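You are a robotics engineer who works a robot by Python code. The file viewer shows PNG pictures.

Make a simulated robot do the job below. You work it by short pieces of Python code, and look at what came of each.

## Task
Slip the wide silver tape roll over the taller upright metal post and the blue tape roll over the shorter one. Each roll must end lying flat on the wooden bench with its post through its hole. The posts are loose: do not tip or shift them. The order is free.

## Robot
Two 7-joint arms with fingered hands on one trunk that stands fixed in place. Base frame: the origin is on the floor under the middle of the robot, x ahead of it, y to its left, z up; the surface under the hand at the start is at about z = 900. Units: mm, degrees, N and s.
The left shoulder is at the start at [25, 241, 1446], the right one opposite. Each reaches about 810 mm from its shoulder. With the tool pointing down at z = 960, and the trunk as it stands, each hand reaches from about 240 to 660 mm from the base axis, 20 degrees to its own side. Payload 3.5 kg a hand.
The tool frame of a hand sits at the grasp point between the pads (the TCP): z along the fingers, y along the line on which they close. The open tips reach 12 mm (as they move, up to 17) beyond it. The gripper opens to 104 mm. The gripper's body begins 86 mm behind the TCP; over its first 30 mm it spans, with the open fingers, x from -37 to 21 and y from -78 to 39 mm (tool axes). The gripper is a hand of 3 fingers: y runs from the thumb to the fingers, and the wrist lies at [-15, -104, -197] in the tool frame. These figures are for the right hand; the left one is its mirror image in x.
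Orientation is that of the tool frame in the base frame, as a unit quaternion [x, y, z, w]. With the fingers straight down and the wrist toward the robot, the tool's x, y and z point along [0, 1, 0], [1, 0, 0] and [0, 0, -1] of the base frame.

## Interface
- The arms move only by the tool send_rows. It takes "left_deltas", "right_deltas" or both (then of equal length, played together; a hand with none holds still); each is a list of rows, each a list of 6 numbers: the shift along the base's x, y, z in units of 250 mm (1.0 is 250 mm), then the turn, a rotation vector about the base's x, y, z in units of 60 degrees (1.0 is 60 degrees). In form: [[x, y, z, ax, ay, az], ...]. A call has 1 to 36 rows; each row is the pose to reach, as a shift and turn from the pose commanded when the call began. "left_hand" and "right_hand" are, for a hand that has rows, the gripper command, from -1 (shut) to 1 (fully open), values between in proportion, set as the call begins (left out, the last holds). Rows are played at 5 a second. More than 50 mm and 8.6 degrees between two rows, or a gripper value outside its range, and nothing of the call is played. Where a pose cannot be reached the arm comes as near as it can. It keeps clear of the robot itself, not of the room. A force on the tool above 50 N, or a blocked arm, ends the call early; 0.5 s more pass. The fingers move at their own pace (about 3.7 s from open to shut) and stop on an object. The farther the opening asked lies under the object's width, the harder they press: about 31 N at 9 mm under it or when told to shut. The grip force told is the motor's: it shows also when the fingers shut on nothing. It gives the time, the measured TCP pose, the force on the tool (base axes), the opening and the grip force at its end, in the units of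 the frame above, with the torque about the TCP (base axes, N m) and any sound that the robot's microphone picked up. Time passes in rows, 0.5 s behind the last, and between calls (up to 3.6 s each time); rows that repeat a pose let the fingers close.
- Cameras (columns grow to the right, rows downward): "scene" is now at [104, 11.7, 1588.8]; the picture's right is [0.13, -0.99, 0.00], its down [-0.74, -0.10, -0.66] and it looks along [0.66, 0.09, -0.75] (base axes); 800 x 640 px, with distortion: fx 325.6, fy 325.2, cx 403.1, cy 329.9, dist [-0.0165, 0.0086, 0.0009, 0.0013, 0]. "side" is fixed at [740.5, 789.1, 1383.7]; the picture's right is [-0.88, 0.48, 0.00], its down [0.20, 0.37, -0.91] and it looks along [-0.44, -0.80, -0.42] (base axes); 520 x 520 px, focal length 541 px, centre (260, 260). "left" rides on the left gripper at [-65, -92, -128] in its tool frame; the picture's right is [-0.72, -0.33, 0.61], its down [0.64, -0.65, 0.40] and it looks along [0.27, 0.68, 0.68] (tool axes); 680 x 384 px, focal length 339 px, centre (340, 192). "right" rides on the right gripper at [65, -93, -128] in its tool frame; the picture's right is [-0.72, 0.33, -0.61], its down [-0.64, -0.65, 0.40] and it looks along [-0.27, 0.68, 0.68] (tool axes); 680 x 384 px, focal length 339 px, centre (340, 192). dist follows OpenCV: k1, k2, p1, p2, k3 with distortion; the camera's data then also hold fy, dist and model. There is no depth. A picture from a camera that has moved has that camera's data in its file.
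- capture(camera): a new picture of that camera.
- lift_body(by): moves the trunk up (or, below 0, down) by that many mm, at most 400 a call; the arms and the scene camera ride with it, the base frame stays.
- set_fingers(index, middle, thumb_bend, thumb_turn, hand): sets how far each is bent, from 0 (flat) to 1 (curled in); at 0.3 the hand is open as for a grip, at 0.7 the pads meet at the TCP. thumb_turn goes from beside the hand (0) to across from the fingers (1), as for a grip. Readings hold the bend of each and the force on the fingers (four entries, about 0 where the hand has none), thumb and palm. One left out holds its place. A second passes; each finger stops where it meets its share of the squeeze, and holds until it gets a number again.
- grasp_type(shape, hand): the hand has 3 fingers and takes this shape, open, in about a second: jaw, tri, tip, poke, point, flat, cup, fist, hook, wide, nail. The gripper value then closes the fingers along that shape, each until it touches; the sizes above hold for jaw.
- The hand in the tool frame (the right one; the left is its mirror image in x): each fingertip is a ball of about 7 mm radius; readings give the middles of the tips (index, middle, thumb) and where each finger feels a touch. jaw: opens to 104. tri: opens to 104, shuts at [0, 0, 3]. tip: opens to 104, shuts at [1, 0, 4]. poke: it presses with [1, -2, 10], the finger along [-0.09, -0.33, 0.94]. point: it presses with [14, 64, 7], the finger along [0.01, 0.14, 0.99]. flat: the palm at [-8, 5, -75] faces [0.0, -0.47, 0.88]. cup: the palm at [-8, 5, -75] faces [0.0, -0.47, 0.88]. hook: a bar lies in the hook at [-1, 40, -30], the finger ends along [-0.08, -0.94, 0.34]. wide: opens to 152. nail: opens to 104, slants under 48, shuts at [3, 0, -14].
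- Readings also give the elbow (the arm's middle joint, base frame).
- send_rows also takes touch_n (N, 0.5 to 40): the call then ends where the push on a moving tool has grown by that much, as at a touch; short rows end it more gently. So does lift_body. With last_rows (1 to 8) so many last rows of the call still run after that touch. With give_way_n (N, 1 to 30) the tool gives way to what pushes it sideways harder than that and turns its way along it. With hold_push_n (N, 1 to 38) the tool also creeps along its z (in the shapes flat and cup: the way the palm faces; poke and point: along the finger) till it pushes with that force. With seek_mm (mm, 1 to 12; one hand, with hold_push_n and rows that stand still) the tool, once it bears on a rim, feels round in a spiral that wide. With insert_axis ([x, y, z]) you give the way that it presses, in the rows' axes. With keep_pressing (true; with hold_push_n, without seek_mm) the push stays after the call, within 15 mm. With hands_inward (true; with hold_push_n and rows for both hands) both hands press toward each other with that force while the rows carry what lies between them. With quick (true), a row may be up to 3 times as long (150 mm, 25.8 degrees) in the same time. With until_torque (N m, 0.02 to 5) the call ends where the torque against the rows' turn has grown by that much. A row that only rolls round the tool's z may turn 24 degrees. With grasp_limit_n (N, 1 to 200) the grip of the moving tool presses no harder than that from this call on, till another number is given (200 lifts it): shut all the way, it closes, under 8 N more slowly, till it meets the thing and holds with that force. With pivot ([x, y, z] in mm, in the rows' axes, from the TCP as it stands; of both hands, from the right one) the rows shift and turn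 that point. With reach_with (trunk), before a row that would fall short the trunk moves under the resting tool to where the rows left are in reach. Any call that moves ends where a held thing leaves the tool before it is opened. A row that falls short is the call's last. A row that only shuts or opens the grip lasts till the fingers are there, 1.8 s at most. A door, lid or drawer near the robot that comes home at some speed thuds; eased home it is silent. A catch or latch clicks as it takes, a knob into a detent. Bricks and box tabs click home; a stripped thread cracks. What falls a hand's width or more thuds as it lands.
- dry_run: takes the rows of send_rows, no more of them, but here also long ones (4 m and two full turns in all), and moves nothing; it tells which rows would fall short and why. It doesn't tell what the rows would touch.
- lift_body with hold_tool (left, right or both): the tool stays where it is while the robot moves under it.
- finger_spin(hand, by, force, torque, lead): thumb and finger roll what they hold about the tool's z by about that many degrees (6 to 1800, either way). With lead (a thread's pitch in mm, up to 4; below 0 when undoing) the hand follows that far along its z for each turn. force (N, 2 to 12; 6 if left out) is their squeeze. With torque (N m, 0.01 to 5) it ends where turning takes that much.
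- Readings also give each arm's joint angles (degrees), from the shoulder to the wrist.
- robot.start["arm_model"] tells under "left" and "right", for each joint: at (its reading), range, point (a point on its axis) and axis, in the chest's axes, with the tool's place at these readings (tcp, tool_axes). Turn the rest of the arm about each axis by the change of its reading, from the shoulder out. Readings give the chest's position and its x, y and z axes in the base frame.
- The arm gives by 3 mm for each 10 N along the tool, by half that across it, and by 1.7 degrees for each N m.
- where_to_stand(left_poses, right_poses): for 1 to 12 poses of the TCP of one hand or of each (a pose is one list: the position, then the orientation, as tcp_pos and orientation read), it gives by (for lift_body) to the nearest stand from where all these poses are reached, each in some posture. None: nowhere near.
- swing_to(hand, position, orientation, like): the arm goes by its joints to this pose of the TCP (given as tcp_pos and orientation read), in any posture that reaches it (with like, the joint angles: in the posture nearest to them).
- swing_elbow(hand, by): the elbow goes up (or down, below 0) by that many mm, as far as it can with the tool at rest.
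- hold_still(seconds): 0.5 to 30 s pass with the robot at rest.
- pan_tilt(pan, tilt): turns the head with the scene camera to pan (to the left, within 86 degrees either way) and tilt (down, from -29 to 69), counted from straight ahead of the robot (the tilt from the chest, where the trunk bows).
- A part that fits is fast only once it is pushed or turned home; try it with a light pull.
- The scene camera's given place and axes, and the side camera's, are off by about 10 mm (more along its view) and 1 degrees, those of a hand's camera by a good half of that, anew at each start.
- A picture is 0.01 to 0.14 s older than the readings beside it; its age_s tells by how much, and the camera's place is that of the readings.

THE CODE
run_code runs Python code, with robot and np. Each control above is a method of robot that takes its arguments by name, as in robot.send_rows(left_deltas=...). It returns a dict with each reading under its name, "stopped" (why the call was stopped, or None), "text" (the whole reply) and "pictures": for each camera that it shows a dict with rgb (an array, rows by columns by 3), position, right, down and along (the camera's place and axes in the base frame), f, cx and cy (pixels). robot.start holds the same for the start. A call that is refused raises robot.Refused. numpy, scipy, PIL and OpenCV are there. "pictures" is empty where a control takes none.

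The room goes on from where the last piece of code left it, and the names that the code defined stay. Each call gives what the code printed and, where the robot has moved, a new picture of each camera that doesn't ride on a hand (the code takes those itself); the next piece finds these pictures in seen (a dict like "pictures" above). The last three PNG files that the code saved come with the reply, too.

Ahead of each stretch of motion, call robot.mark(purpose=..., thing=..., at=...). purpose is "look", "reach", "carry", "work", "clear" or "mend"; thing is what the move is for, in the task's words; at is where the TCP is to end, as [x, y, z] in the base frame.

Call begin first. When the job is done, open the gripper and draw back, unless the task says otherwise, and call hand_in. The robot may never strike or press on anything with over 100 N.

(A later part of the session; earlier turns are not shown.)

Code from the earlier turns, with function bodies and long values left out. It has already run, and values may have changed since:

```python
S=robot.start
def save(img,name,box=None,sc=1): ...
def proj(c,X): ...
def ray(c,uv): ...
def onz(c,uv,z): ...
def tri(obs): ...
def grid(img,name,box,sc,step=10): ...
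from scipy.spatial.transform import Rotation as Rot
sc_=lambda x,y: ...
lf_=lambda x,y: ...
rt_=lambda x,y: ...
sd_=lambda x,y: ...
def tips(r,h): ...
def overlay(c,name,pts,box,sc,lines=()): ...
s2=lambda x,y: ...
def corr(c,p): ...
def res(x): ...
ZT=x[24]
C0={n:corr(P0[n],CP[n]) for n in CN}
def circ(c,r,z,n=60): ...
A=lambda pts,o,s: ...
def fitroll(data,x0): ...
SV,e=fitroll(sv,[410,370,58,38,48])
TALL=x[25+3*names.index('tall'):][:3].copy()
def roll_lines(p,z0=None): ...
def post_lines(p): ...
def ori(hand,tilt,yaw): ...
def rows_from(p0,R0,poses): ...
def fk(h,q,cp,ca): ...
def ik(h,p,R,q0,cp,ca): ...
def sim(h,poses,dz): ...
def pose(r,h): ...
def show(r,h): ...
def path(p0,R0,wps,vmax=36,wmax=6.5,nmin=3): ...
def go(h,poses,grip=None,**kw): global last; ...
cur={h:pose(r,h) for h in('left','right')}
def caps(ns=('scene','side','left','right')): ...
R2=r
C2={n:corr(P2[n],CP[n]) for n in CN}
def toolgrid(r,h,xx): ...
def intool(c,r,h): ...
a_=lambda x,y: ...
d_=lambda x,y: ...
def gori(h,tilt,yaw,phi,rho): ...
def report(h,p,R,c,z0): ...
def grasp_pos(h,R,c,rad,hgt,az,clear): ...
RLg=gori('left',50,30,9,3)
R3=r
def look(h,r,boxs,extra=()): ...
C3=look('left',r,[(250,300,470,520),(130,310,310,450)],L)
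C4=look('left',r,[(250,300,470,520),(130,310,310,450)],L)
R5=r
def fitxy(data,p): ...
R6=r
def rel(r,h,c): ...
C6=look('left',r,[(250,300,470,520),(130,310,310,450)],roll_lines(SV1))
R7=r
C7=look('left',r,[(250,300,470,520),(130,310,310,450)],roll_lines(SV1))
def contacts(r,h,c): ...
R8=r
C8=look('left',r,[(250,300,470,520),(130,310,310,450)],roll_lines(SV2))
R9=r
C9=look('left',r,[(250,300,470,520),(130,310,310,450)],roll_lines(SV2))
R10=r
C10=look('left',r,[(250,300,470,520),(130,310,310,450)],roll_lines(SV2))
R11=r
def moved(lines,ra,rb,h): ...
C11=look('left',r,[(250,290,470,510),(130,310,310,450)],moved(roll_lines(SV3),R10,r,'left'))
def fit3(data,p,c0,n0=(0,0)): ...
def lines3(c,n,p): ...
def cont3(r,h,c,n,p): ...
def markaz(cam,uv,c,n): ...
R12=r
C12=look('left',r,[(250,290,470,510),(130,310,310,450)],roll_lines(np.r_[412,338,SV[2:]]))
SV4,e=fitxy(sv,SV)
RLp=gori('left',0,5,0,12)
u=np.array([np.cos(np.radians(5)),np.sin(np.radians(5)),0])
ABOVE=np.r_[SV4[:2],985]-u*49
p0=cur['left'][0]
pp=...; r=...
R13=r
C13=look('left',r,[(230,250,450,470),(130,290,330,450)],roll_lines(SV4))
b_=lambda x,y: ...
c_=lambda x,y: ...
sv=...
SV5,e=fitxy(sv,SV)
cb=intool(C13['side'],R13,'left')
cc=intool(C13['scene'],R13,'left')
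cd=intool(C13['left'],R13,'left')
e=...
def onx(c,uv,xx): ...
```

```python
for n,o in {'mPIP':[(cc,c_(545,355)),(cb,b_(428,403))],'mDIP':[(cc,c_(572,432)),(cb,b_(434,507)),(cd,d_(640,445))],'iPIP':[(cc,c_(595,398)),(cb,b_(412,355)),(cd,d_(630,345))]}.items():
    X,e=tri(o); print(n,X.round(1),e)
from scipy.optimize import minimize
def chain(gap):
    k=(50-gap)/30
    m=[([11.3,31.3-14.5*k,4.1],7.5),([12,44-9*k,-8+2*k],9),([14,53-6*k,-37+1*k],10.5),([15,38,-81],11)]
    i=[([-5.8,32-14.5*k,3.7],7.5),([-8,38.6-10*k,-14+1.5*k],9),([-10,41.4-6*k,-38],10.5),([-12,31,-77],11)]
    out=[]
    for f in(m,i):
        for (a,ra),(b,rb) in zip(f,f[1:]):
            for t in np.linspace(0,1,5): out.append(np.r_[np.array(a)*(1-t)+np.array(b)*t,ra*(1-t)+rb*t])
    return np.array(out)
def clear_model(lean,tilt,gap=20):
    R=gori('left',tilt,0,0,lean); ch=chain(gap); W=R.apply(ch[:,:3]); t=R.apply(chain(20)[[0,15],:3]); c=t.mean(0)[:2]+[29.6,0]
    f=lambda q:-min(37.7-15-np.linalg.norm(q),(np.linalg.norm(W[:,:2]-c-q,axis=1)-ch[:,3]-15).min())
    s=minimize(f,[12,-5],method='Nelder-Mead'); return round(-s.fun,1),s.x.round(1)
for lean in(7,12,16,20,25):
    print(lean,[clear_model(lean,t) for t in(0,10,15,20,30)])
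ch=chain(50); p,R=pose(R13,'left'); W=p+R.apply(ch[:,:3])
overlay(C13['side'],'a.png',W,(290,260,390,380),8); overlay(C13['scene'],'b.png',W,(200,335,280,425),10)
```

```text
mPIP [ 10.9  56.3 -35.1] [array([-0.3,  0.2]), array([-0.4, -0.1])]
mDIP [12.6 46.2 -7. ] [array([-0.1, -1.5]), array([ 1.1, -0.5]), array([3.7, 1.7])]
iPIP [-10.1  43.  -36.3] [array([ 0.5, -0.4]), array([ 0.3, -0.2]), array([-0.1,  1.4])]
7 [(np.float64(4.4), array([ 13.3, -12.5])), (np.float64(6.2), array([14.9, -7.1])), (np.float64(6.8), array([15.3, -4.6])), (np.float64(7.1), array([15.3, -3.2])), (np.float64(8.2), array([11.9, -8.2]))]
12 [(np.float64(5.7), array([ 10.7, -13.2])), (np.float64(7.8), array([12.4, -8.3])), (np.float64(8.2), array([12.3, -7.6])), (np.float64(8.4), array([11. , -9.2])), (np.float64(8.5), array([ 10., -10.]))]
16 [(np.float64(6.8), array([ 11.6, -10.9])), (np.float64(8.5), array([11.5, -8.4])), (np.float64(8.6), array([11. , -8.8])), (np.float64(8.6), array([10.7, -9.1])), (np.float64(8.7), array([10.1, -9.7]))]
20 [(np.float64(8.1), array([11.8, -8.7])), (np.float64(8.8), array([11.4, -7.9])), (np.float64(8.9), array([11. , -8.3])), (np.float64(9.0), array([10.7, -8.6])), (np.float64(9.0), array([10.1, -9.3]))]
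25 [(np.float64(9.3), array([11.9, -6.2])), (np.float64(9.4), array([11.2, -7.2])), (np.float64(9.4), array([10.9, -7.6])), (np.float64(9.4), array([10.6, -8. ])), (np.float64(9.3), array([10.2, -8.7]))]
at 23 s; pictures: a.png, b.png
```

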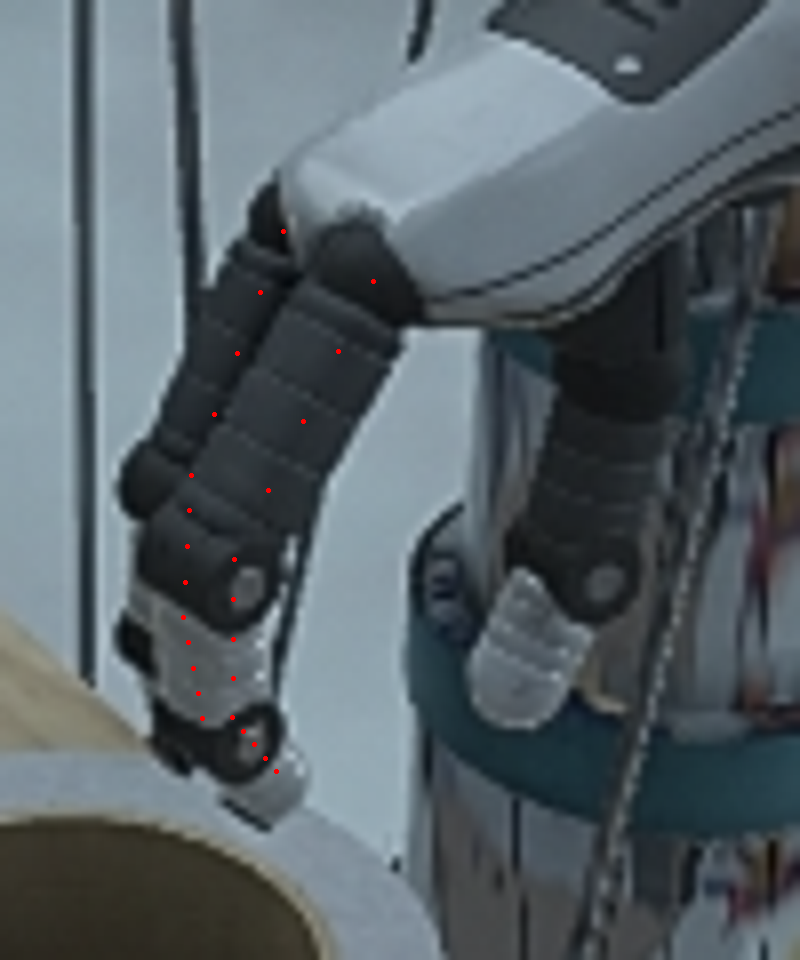

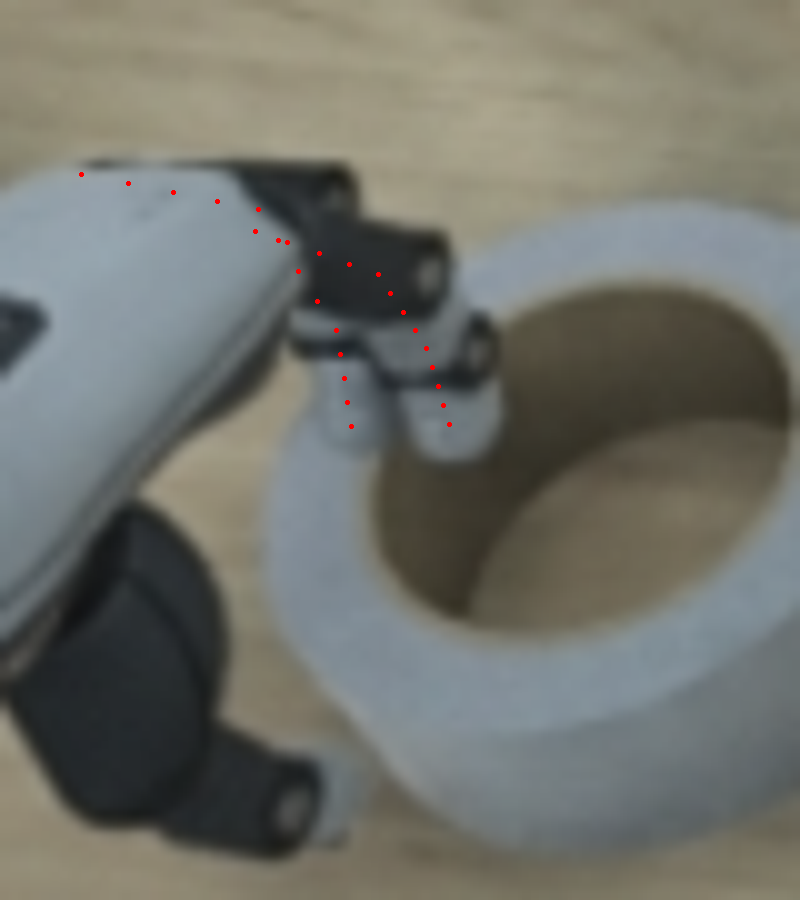

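```python
def pinch_pos(h,R,yaw,c,rmid,hgt):
    u=np.array([np.cos(np.radians(yaw)),np.sin(np.radians(yaw)),0])
    return np.r_[c[:2],ZT+hgt]-u*rmid-R.apply([1.7 if h=='left' else -1.7,-1,3.3])
RLp=gori('left',10,5,0,16); PLp=pinch_pos('left',RLp,5,SV5,47.2,26); print(PLp)
robot.mark(purpose='reach',thing='wide silver tape roll',at=[round(float(v)) for v in PLp])
pp=path(*cur['left'],[(PLp+[0,0,30],RLp),(PLp,RLp)],vmax=16,wmax=5)
r=go('left',pp,grip=-0.5)
if r['stopped'] is None:
    r=go('left',[cur['left']]*6,grip=-1)
R14=r; contacts(r,'left',SV5)
C14=look('left',r,[(230,270,430,470),(160,320,320,450)],roll_lines(SV5))
```

```text
[372.28732057 316.56599563 931.06407682]
t 24.4 stopped None
   left_tcp_pos [370.9, 318.9, 931.3]
   left_orientation [0.677, 0.718, 0.042, 0.153]
   left_ft_force [-0.3, -0.3, 0.4]
   left_wrist_torque [0.03, 0.03, 0.0]
   left_finger_gap 36.5
   left_gripper_force 0.0
   left_shape wide
   left_bend [0.55, 0.56, 0.56, 1.0]
   left_finger forces [0.0, 0.1, 0.0, 0.2, 0.1, 0.1]
   left_fingertips [[-5.3, 26.6, 3.4], [11.1, 26.5, 4.0], [0.6, -27.5, 2.4]]
   left_joint angles [-22.8, 17.0, 15.5, 127.6, 29.1, -51.2, 3.7]
   left_elbow [-60.3, 335.9, 1047.3]
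   left joints allow a turn about the tool's z of [280.0, -20.0]
   chest position [20.3, -0.4, 1316.1]
t 27.0 stopped None
   left_tcp_pos [369.5, 318.5, 929.8]
   left_orientation [0.677, 0.718, 0.041, 0.152]
   left_ft_force [-0.9, -0.4, 0.0]
   left_mean force [-0.17, 0.09, -0.02]
   left_wrist_torque [-0.01, 0.11, -0.01]
   left_finger_gap 11.9
   left_gripper_force 22.0
   left_shape wide
   left_bend [0.65, 0.65, 0.65, 1.0]
   left_finger forces [12.8, 6.9, 0.1, 0.0, 19.9, 0.1]
   left_fingertips [[-4.9, 13.2, 4.0], [10.0, 13.0, 4.1], [-0.6, -13.6, 2.3]]
   left_touch [[-5.0, 9.5, 3.3], [9.9, 9.4, 2.4], [0.1, -9.5, 3.5]]
   left_joint angles [-22.8, 17.0, 15.5, 127.5, 29.1, -51.3, 3.7]
   left_elbow [-62.7, 337.2, 1045.1]
   left joints allow a turn about the tool's z of [280.0, -20.0]
   chest position [20.3, -0.4, 1316.1]
contact 40.3 -169.0 28.6
contact 41.0 170.0 27.0
contact 58.1 -176.0 22.6
at 27 s; pictures: scene, side, a.png, b.png, c.png
```

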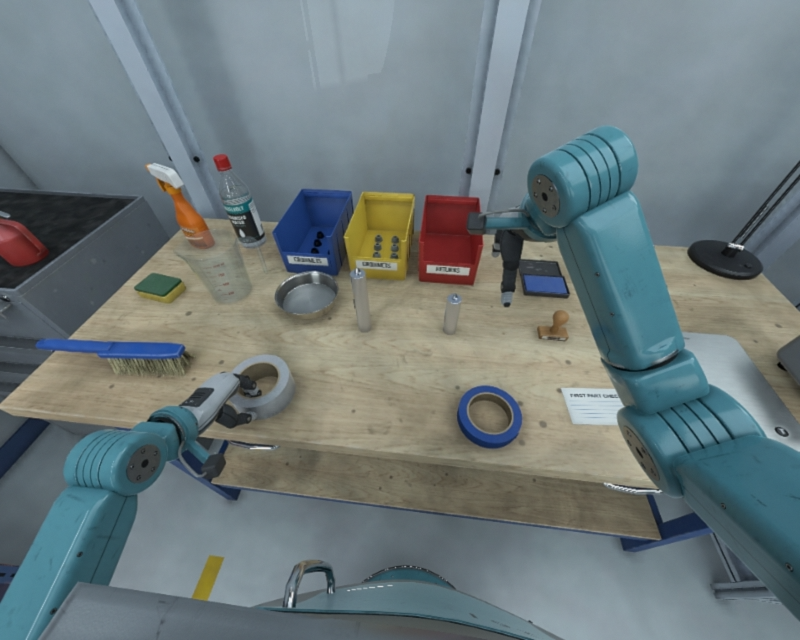

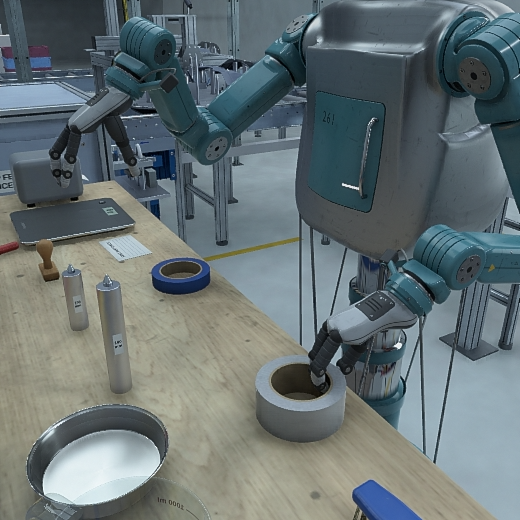

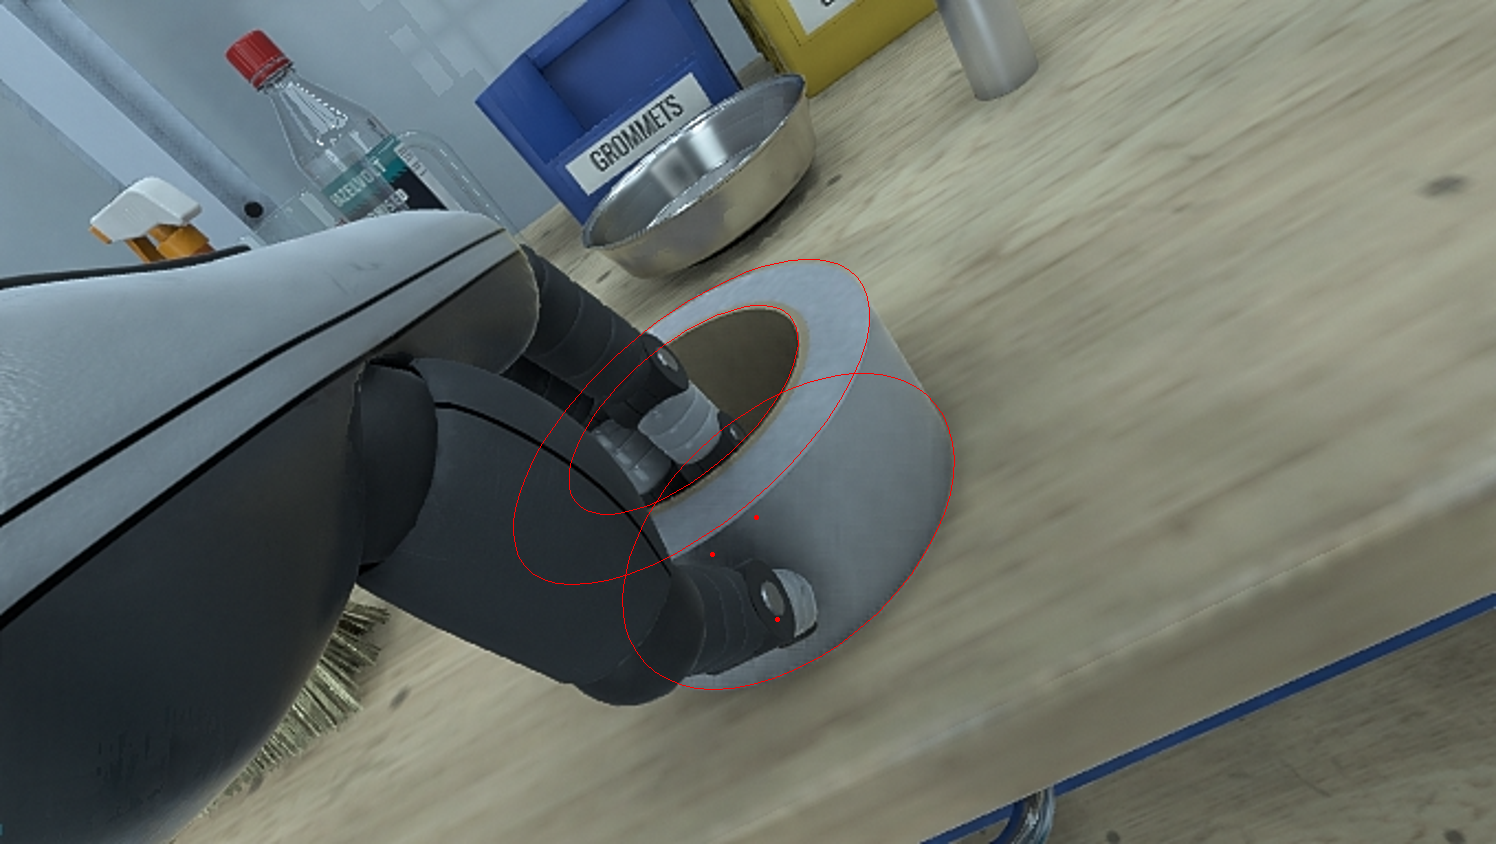

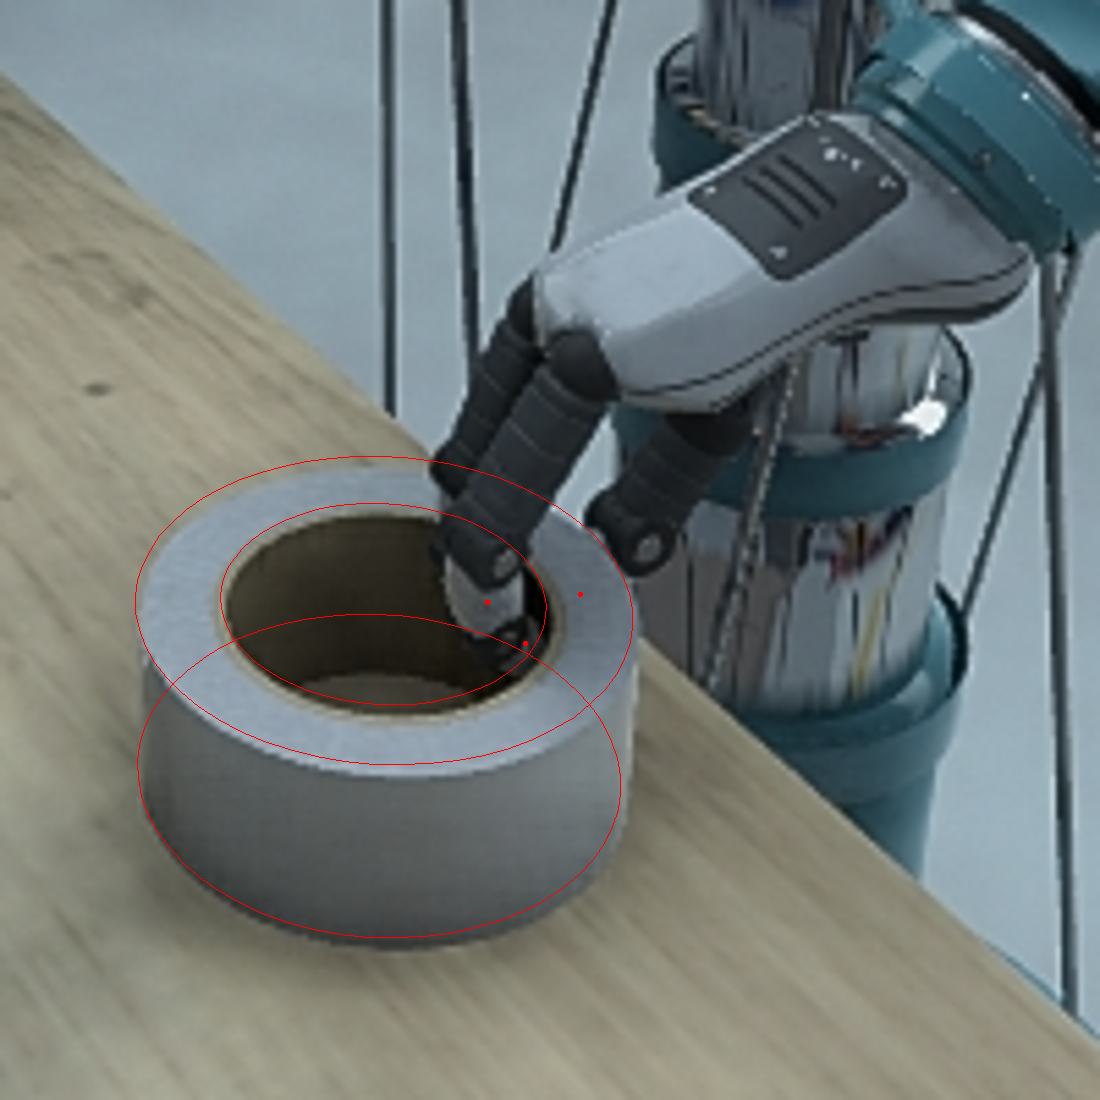

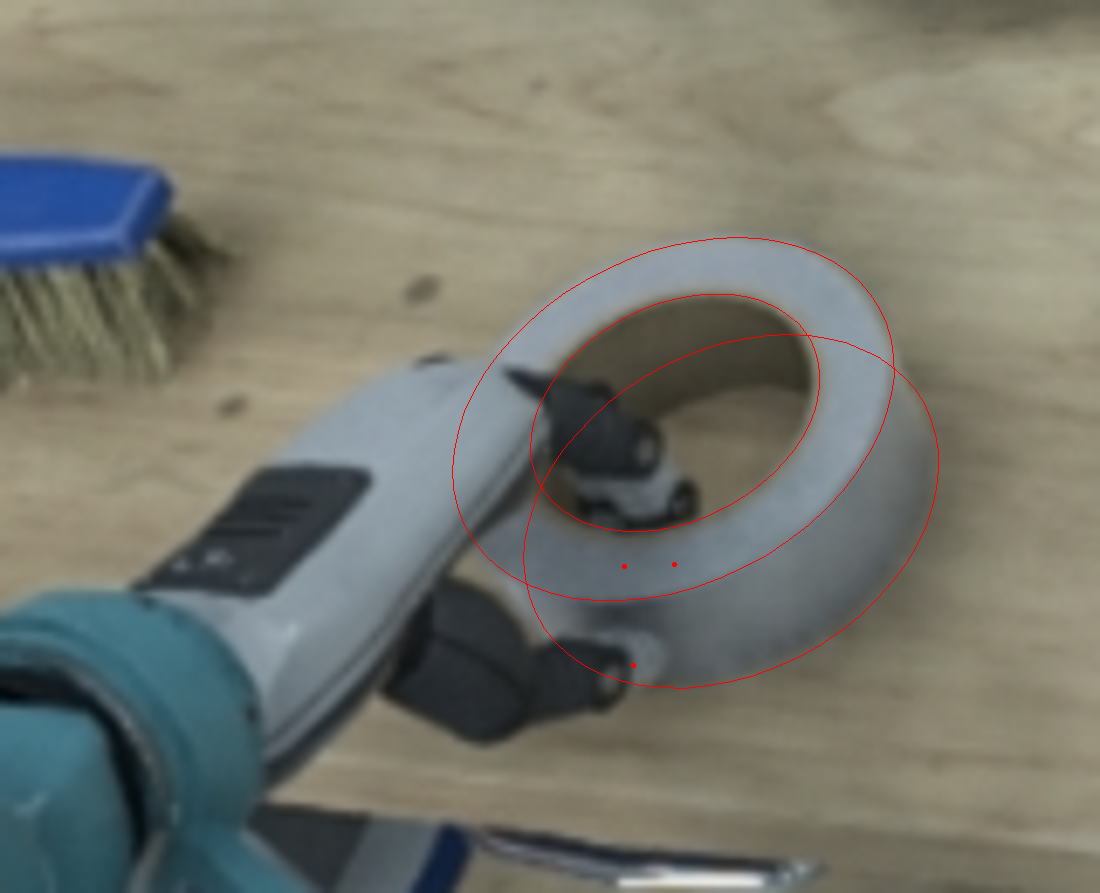

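```python
cur['left']=pose(R14,'left'); p0,R0=cur['left']
robot.mark(purpose='carry',thing='wide silver tape roll',at=[548,178,930])
pp=[(p0+d,R0) for d in ([0,0,4],[0,0,12],[2,-1,22],[5,-3,31],[7,-4,35])]
r=go('left',pp); R15=r
C15=look('left',r,[(220,250,420,450),(160,300,320,430)],moved(roll_lines(SV5),R14,r,'left'))
```

```text
t 28.5 stopped None
   left_tcp_pos [380.7, 314.3, 964.3]
   left_orientation [0.677, 0.718, 0.043, 0.153]
   left_ft_force [-0.6, 0.5, -2.6]
   left_wrist_torque [-0.01, 0.18, 0.0]
   left_finger_gap 11.6
   left_gripper_force 31.0
   left_shape wide
   left_bend [0.66, 0.66, 0.65, 1.0]
   left_finger forces [19.5, 9.7, 0.0, 0.0, 29.0, 0.1]
   left_fingertips [[-3.8, 13.4, 3.6], [11.1, 13.5, 3.8], [-0.6, -13.6, 2.3]]
   left_touch [[-3.9, 10.1, 3.0], [10.8, 9.0, 2.9], [0.4, -8.8, 4.1]]
   left_joint angles [-19.6, 18.2, 16.1, 132.2, 28.2, -58.6, 7.3]
   left_elbow [-45.9, 344.8, 1042.5]
   left joints allow a turn about the tool's z of [230.0, -30.0]
   chest position [20.4, -0.3, 1316.1]
at 28 s; pictures: scene, side, a.png, b.png, c.png
```

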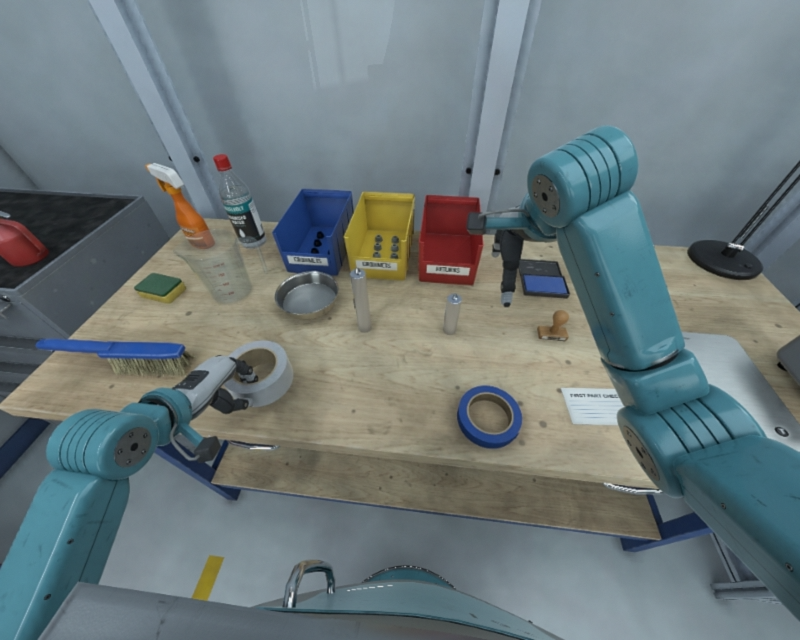

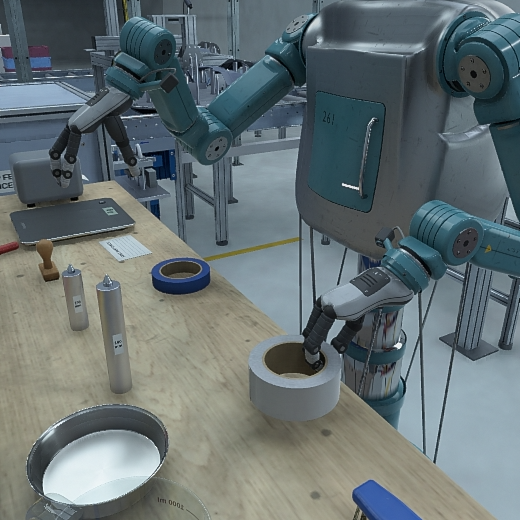

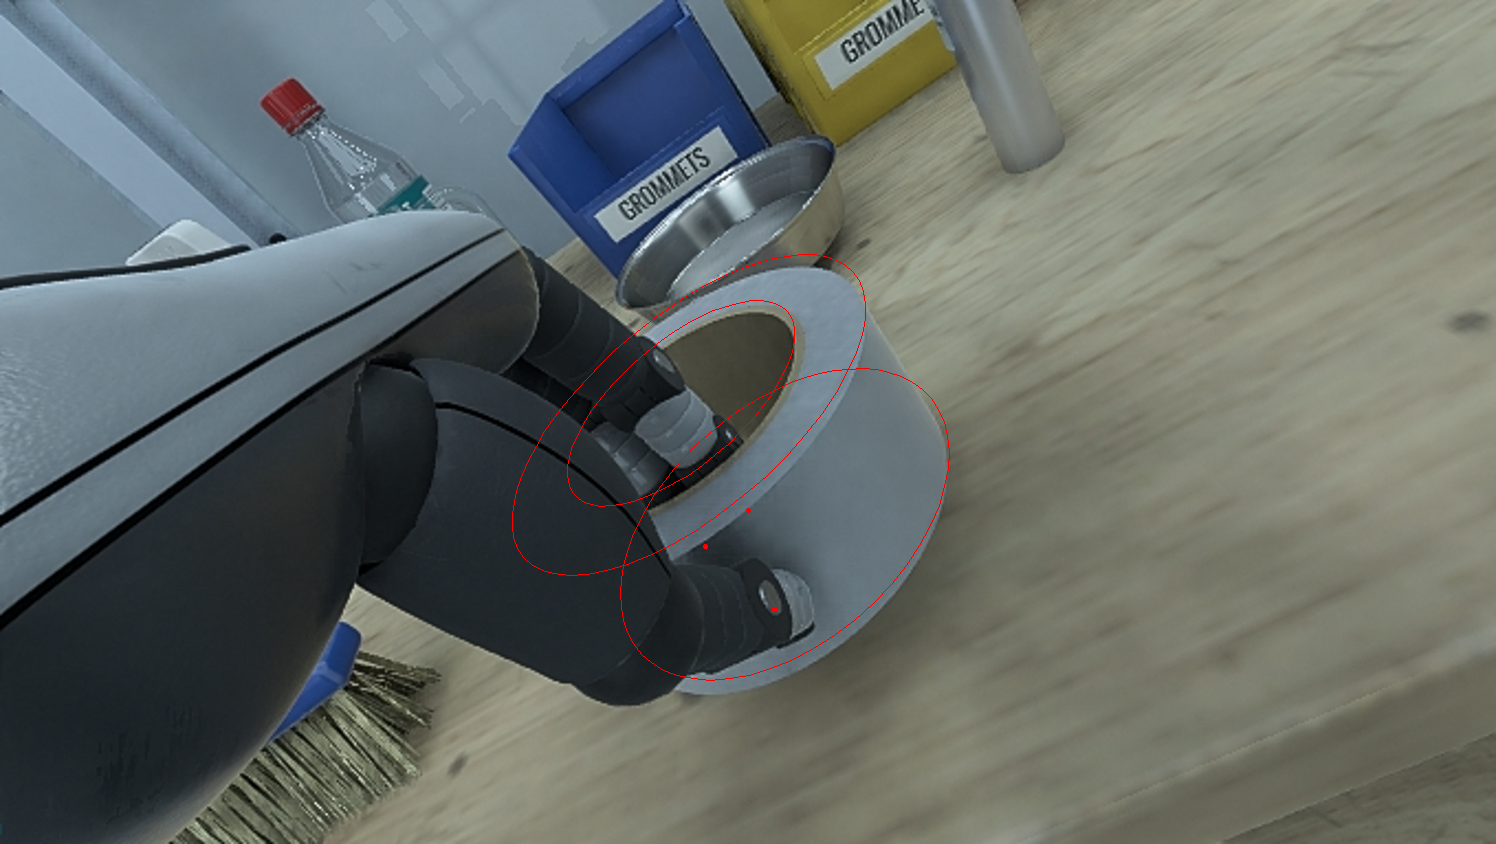

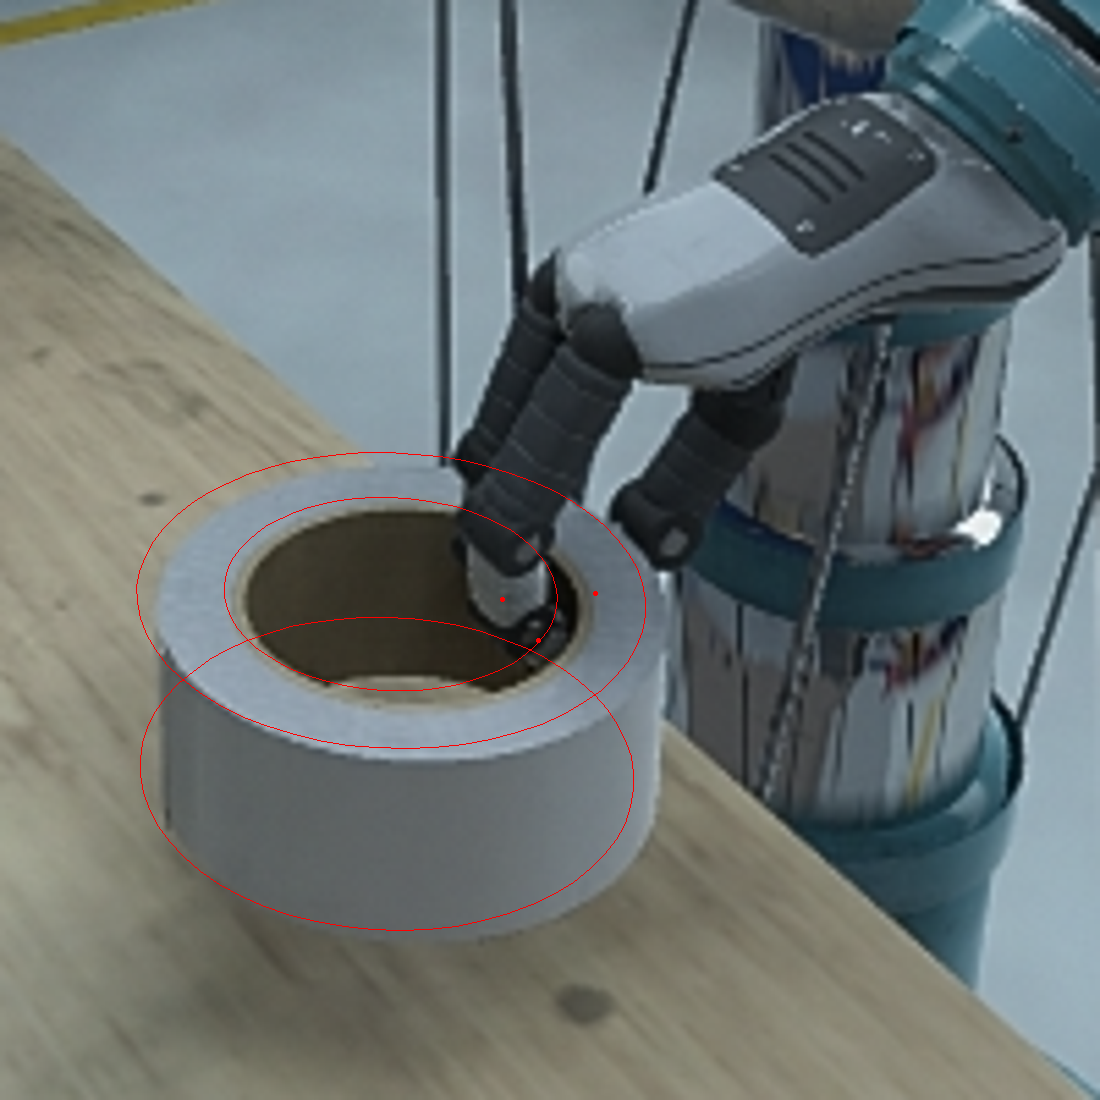

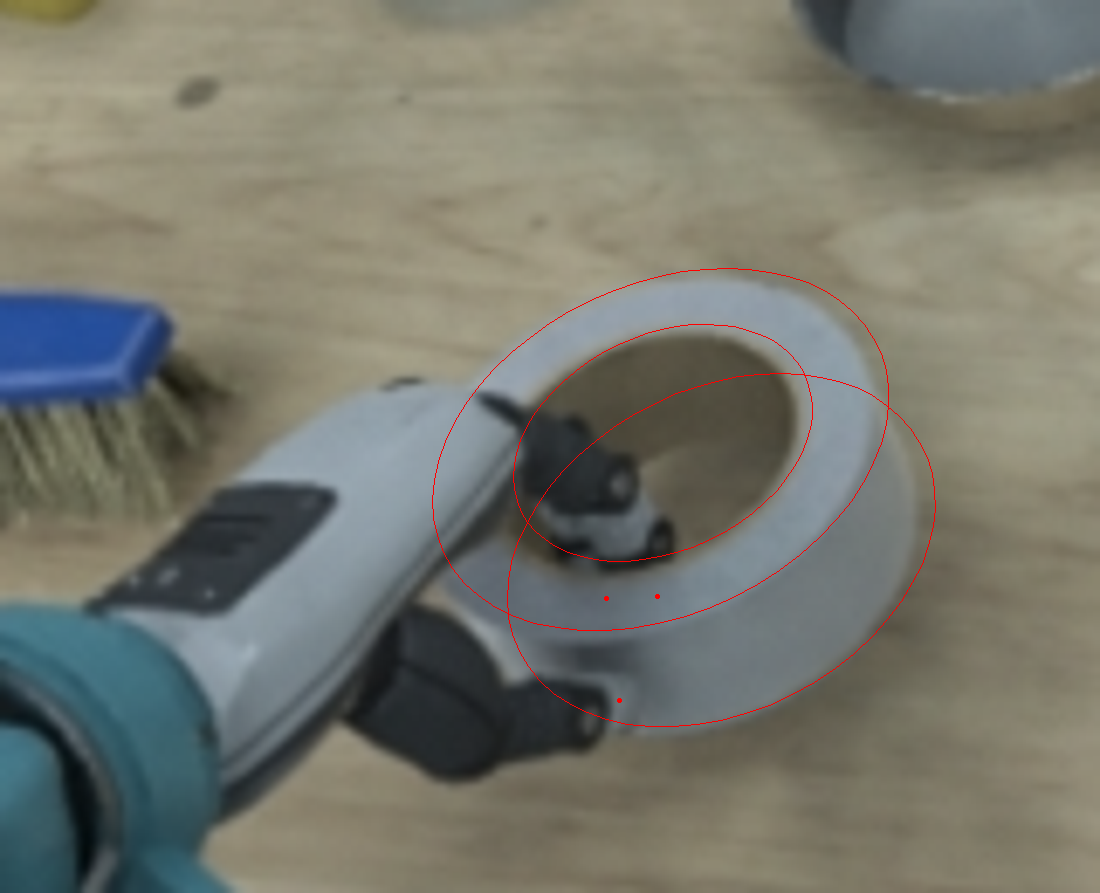

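```python
H=[(S,C0),(R2,C2),(R3,C3),(R5,C4),(R6,C6),(R7,C7),(R8,C8),(R9,C9),(R10,C10),(R11,C11),(R12,C12),(R13,C13),(R14,C14),(R15,C15)]
def camR(c): return Rot.from_matrix(np.c_[c['right'],c['down'],c['along']])
tt=[];rr=[]
for r_,C in H:
    c=intool(C['left'],r_,'left'); tt.append(c['position']); rr.append(camR(c))
    print(r_['time'],c['position'].round(1),np.degrees((rr[0].inv()*rr[-1]).as_rotvec()).round(2),C['left']['position'].round(1))
CT={'left':(np.mean(tt,0),Rot.concatenate(rr).mean())}
def tcp_cam(c,h):
    t,Rc=CT[h]; R=camR(c)*Rc.inv(); return c['position']-R.apply(t),R
for r_,C in H[-5:]: print(tcp_cam(C['left'],'left')[0].round(1),r_['left_tcp_pos'])
for i in range(3): print(robot.capture(camera='left')['pictures']['left']['position'])
```

```text
0.0 [ -65.6  -94.2 -128.6] [0. 0. 0.] [ 263.4  206.6 1341.6]
5.7 [ -65.1  -93.4 -128.6] [ 0.03  0.21 -0.08] [ 303.3  359.8 1122.8]
7.4 [ -65.8  -92.4 -129. ] [-0.    0.24  0.21] [ 293.5  370.6 1066.9]
9.5 [ -66.3  -92.5 -128.7] [-0.03  0.07  0.12] [ 293.5  370.4 1067.2]
10.7 [ -66.2  -92.4 -128.7] [-0.04  0.07  0.12] [ 293.5  370.4 1067.1]
11.9 [ -65.1  -93.7 -128.3] [-0.06  0.34  0.08] [ 291.7  369.6 1065.9]
12.4 [ -65.4  -93.8 -128.1] [-0.11  0.24  0.01] [ 291.6  369.3 1065.8]
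13.2 [ -65.2  -94.1 -127.8] [0.04 0.19 0.02] [ 291.8  369.4 1065.7]
15.1 [ -65.7  -95.3 -128.2] [0.12 0.17 0.19] [ 290.6  370.5 1066. ]
16.4 [ -65.3  -93.4 -128.4] [ 0.01  0.05 -0.17] [ 292.8  372.1 1085.6]
17.4 [ -66.5  -94.3 -129.2] [-0.06  0.2  -0.14] [ 292.   371.7 1073. ]
22.7 [ -66.   -93.6 -129.2] [-0.03  0.13 -0.  ] [ 253.9  251.1 1093. ]
27.0 [ -67.3  -93.3 -128.3] [-0.06  0.02  0.07] [ 247.1  263.6 1037.9]
28.5 [ -66.7  -95.7 -128.8] [-0.05  0.26  0.04] [ 255.4  259.7 1071.6]
[394.7 354.6 947.9] [394.5, 354.1, 948.5]
[394.5 354.1 935.8] [395.1, 354.5, 934.9]
[365.5 326.6 985.8] [365.5, 326.7, 985.2]
[370.  317.5 930. ] [369.5, 318.5, 929.8]
[378.7 313.2 963.9] [380.7, 314.3, 964.3]
[ 257.1  261.4 1071.7]
[ 257.1  261.4 1071.7]
[ 257.1  261.4 1071.7]
at 28 s; pictures: none, as the robot has not moved
```

```python
b_=lambda x,y:(220+x/5.5,250+y/5.5); c_=lambda x,y:(160+x/6.875,300+y/6.875)
dl=[(C15['left'],'ot',[d_(800,267),d_(861,315),d_(700,298),d_(790,465),d_(700,543)]),(C15['left'],'it',[d_(760,311),d_(794,343),d_(690,335),d_(760,425),d_(680,497)]),(C15['left'],'ob',[d_(948,470),d_(860,628),d_(730,694)])]
ds=[(C15['side'],'ot',[b_(157,605),b_(420,760),b_(400,463),b_(250,718),b_(600,720)]),(C15['side'],'it',[b_(246,605),b_(400,510),b_(578,610),b_(300,672)]),(C15['side'],'ob',[b_(420,941),b_(600,890),b_(230,890)])]
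dc=[(C15['scene'],'ot',[c_(720,279),c_(873,410),c_(600,640),c_(560,330)]),(C15['scene'],'it',[c_(690,334),c_(797,420),c_(720,540),c_(580,370)])]
for dd in(dl,ds,ds+dc,dl+ds+dc):
    c,n,e=fit3(dd,SV,[425,320,960]); print(c.round(1),np.degrees(n[:2]).round(1),round(e,2))
c,n,e=fit3(ds+dc,SV,[425,320,960])
for nm,o in {'iPIPcap':[(C15['scene'],c_(620,483)),(C15['left'],d_(662,362))],'iDIPcap':[(C15['scene'],c_(660,540)),(C15['left'],d_(731,435))],
 'iPIP':[(C15['scene'],c_(590,483)),(C15['side'],b_(490,460))],'mPIP':[(C15['scene'],c_(548,445)),(C15['side'],b_(502,528))],'mDIP':[(C15['scene'],c_(573,535)),(C15['side'],b_(527,632))]}.items():
    X,e=tri(o); print(nm,(X-c).round(1),e)
```

```text
[429.1 319.5 957.5] [-0.3  0.8] 0.54
[427.3 320.7 957.9] [-1.3  0.2] 0.26
[427.5 320.7 958.1] [-0.9  0.4] 0.75
[427.7 320.4 958.3] [-0.5  0.4] 0.85
iPIPcap [-27.5 -14.8  50.6] [array([0.7, 0.3]), array([-2.5,  0.2])]
iDIPcap [-27.7 -16.1  25.8] [array([0.7, 0.3]), array([-2.4, -0. ])]
iPIP [-26.5  -5.9  49.7] [array([ 0.5, -0.4]), array([0.8, 0.1])]
mPIP [-15.6  12.8  46. ] [array([-0.2,  0.1]), array([-0.3, -0. ])]
mDIP [-22.8  14.4  16.4] [array([-0.1,  0. ]), array([-0.1, -0. ])]
at 28 s; pictures: none, as the robot has not moved
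```

```python
pL=np.array([377.8,314,964.4]); RLc=cur['left'][1]; cur['left']=(pL,RLc)
offL=np.array([427.9,320.3,958.0])-pL
Z=Rot.from_euler('z',-15,degrees=True); RLe=Z*RLc
TP=np.array([608.3,162.7,0]); qL=Z.apply([11.6,-9.5,0])
end=TP-qL-Z.apply(offL); end[2]=1119; print(end)
robot.mark(purpose='carry',thing='wide silver tape roll',at=[round(float(end[0])),round(float(end[1])),931])
zz=lambda a:Rot.from_euler('z',a,degrees=True)*RLc
pp=path(pL,RLc,[([418,289,1060],zz(-3)),([482,238,1125],zz(-9)),([528,200,1130],zz(-13.5)),(end,RLe)],vmax=30)
ok=True
for p,R in pp:
    cc_=p+(R*RLc.inv()).apply(offL); dxy=np.linalg.norm(cc_[:2]-TP[:2])-72.5; dz=cc_[2]-24.2-1077
    print(p.round(),round(dxy),round(dz)); ok&=(dxy>20 or dz>9)
t=robot.dry_run(left_deltas=rows_from(*cur['left'],pp+[(np.r_[end[:2],z],RLe) for z in(1050,990,930)]))['text']; print(t,ok)
if ok and t.startswith('every'):
    r=go('left',pp); R16=r
    cexp=end+Z.apply(offL)
    C16=look('left',r,[(30,150,230,350),(250,180,430,360)],lines3(cexp,[0,0,1],SV)+post_lines(TALL))
```

```text
[ 549.53059746  181.76009773 1119.        ]
[380. 313. 972.] 165 -135
[386. 310. 991.] 158 -116
[ 396.  304. 1018.] 146 -90
[ 407.  296. 1042.] 132 -66
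[ 420.  288. 1063.] 116 -44
[ 435.  276. 1085.] 97 -22
[ 452.  262. 1106.] 73 -2
[ 471.  247. 1121.] 48 13
[ 490.  231. 1127.] 22 19
[ 512.  213. 1129.] -8 22
[ 534.  195. 1129.] -36 21
[ 546.  185. 1122.] -52 14
[ 550.  182. 1119.] -58 11
every row is in reach
left fingertips at the last pose, as now bent (base frame): [[562.0, 175.0, 932.0], [566.0, 189.0, 929.0], [537.0, 183.0, 925.0]] True
t 31.6 stopped None
   left_tcp_pos [551.5, 181.1, 1118.8]
   left_orientation [0.765, 0.624, 0.025, 0.159]
   left_ft_force [0.1, -0.4, -1.6]
   left_wrist_torque [0.04, 0.11, 0.03]
   left_finger_gap 11.2
   left_gripper_force 30.6
   left_shape wide
   left_bend [0.66, 0.66, 0.65, 1.0]
   left_finger forces [19.4, 9.6, 0.0, 0.0, 29.1, 0.0]
   left_fingertips [[-2.9, 12.9, 4.4], [12.7, 12.7, 4.0], [1.5, -14.0, 2.8]]
   left_touch [[-2.0, 9.2, 3.0], [13.0, 9.0, 1.6], [1.0, -8.4, 4.5]]
   left_joint angles [35.4, 18.3, -11.2, 112.4, 28.2, -84.3, 15.4]
   left_elbow [218.7, 328.8, 1086.5]
   left joints allow a turn about the tool's z of [190.0, -90.0]
   chest position [20.5, -0.4, 1315.7]
at 32 s; pictures: scene, side, a.png, b.png, c.png
```

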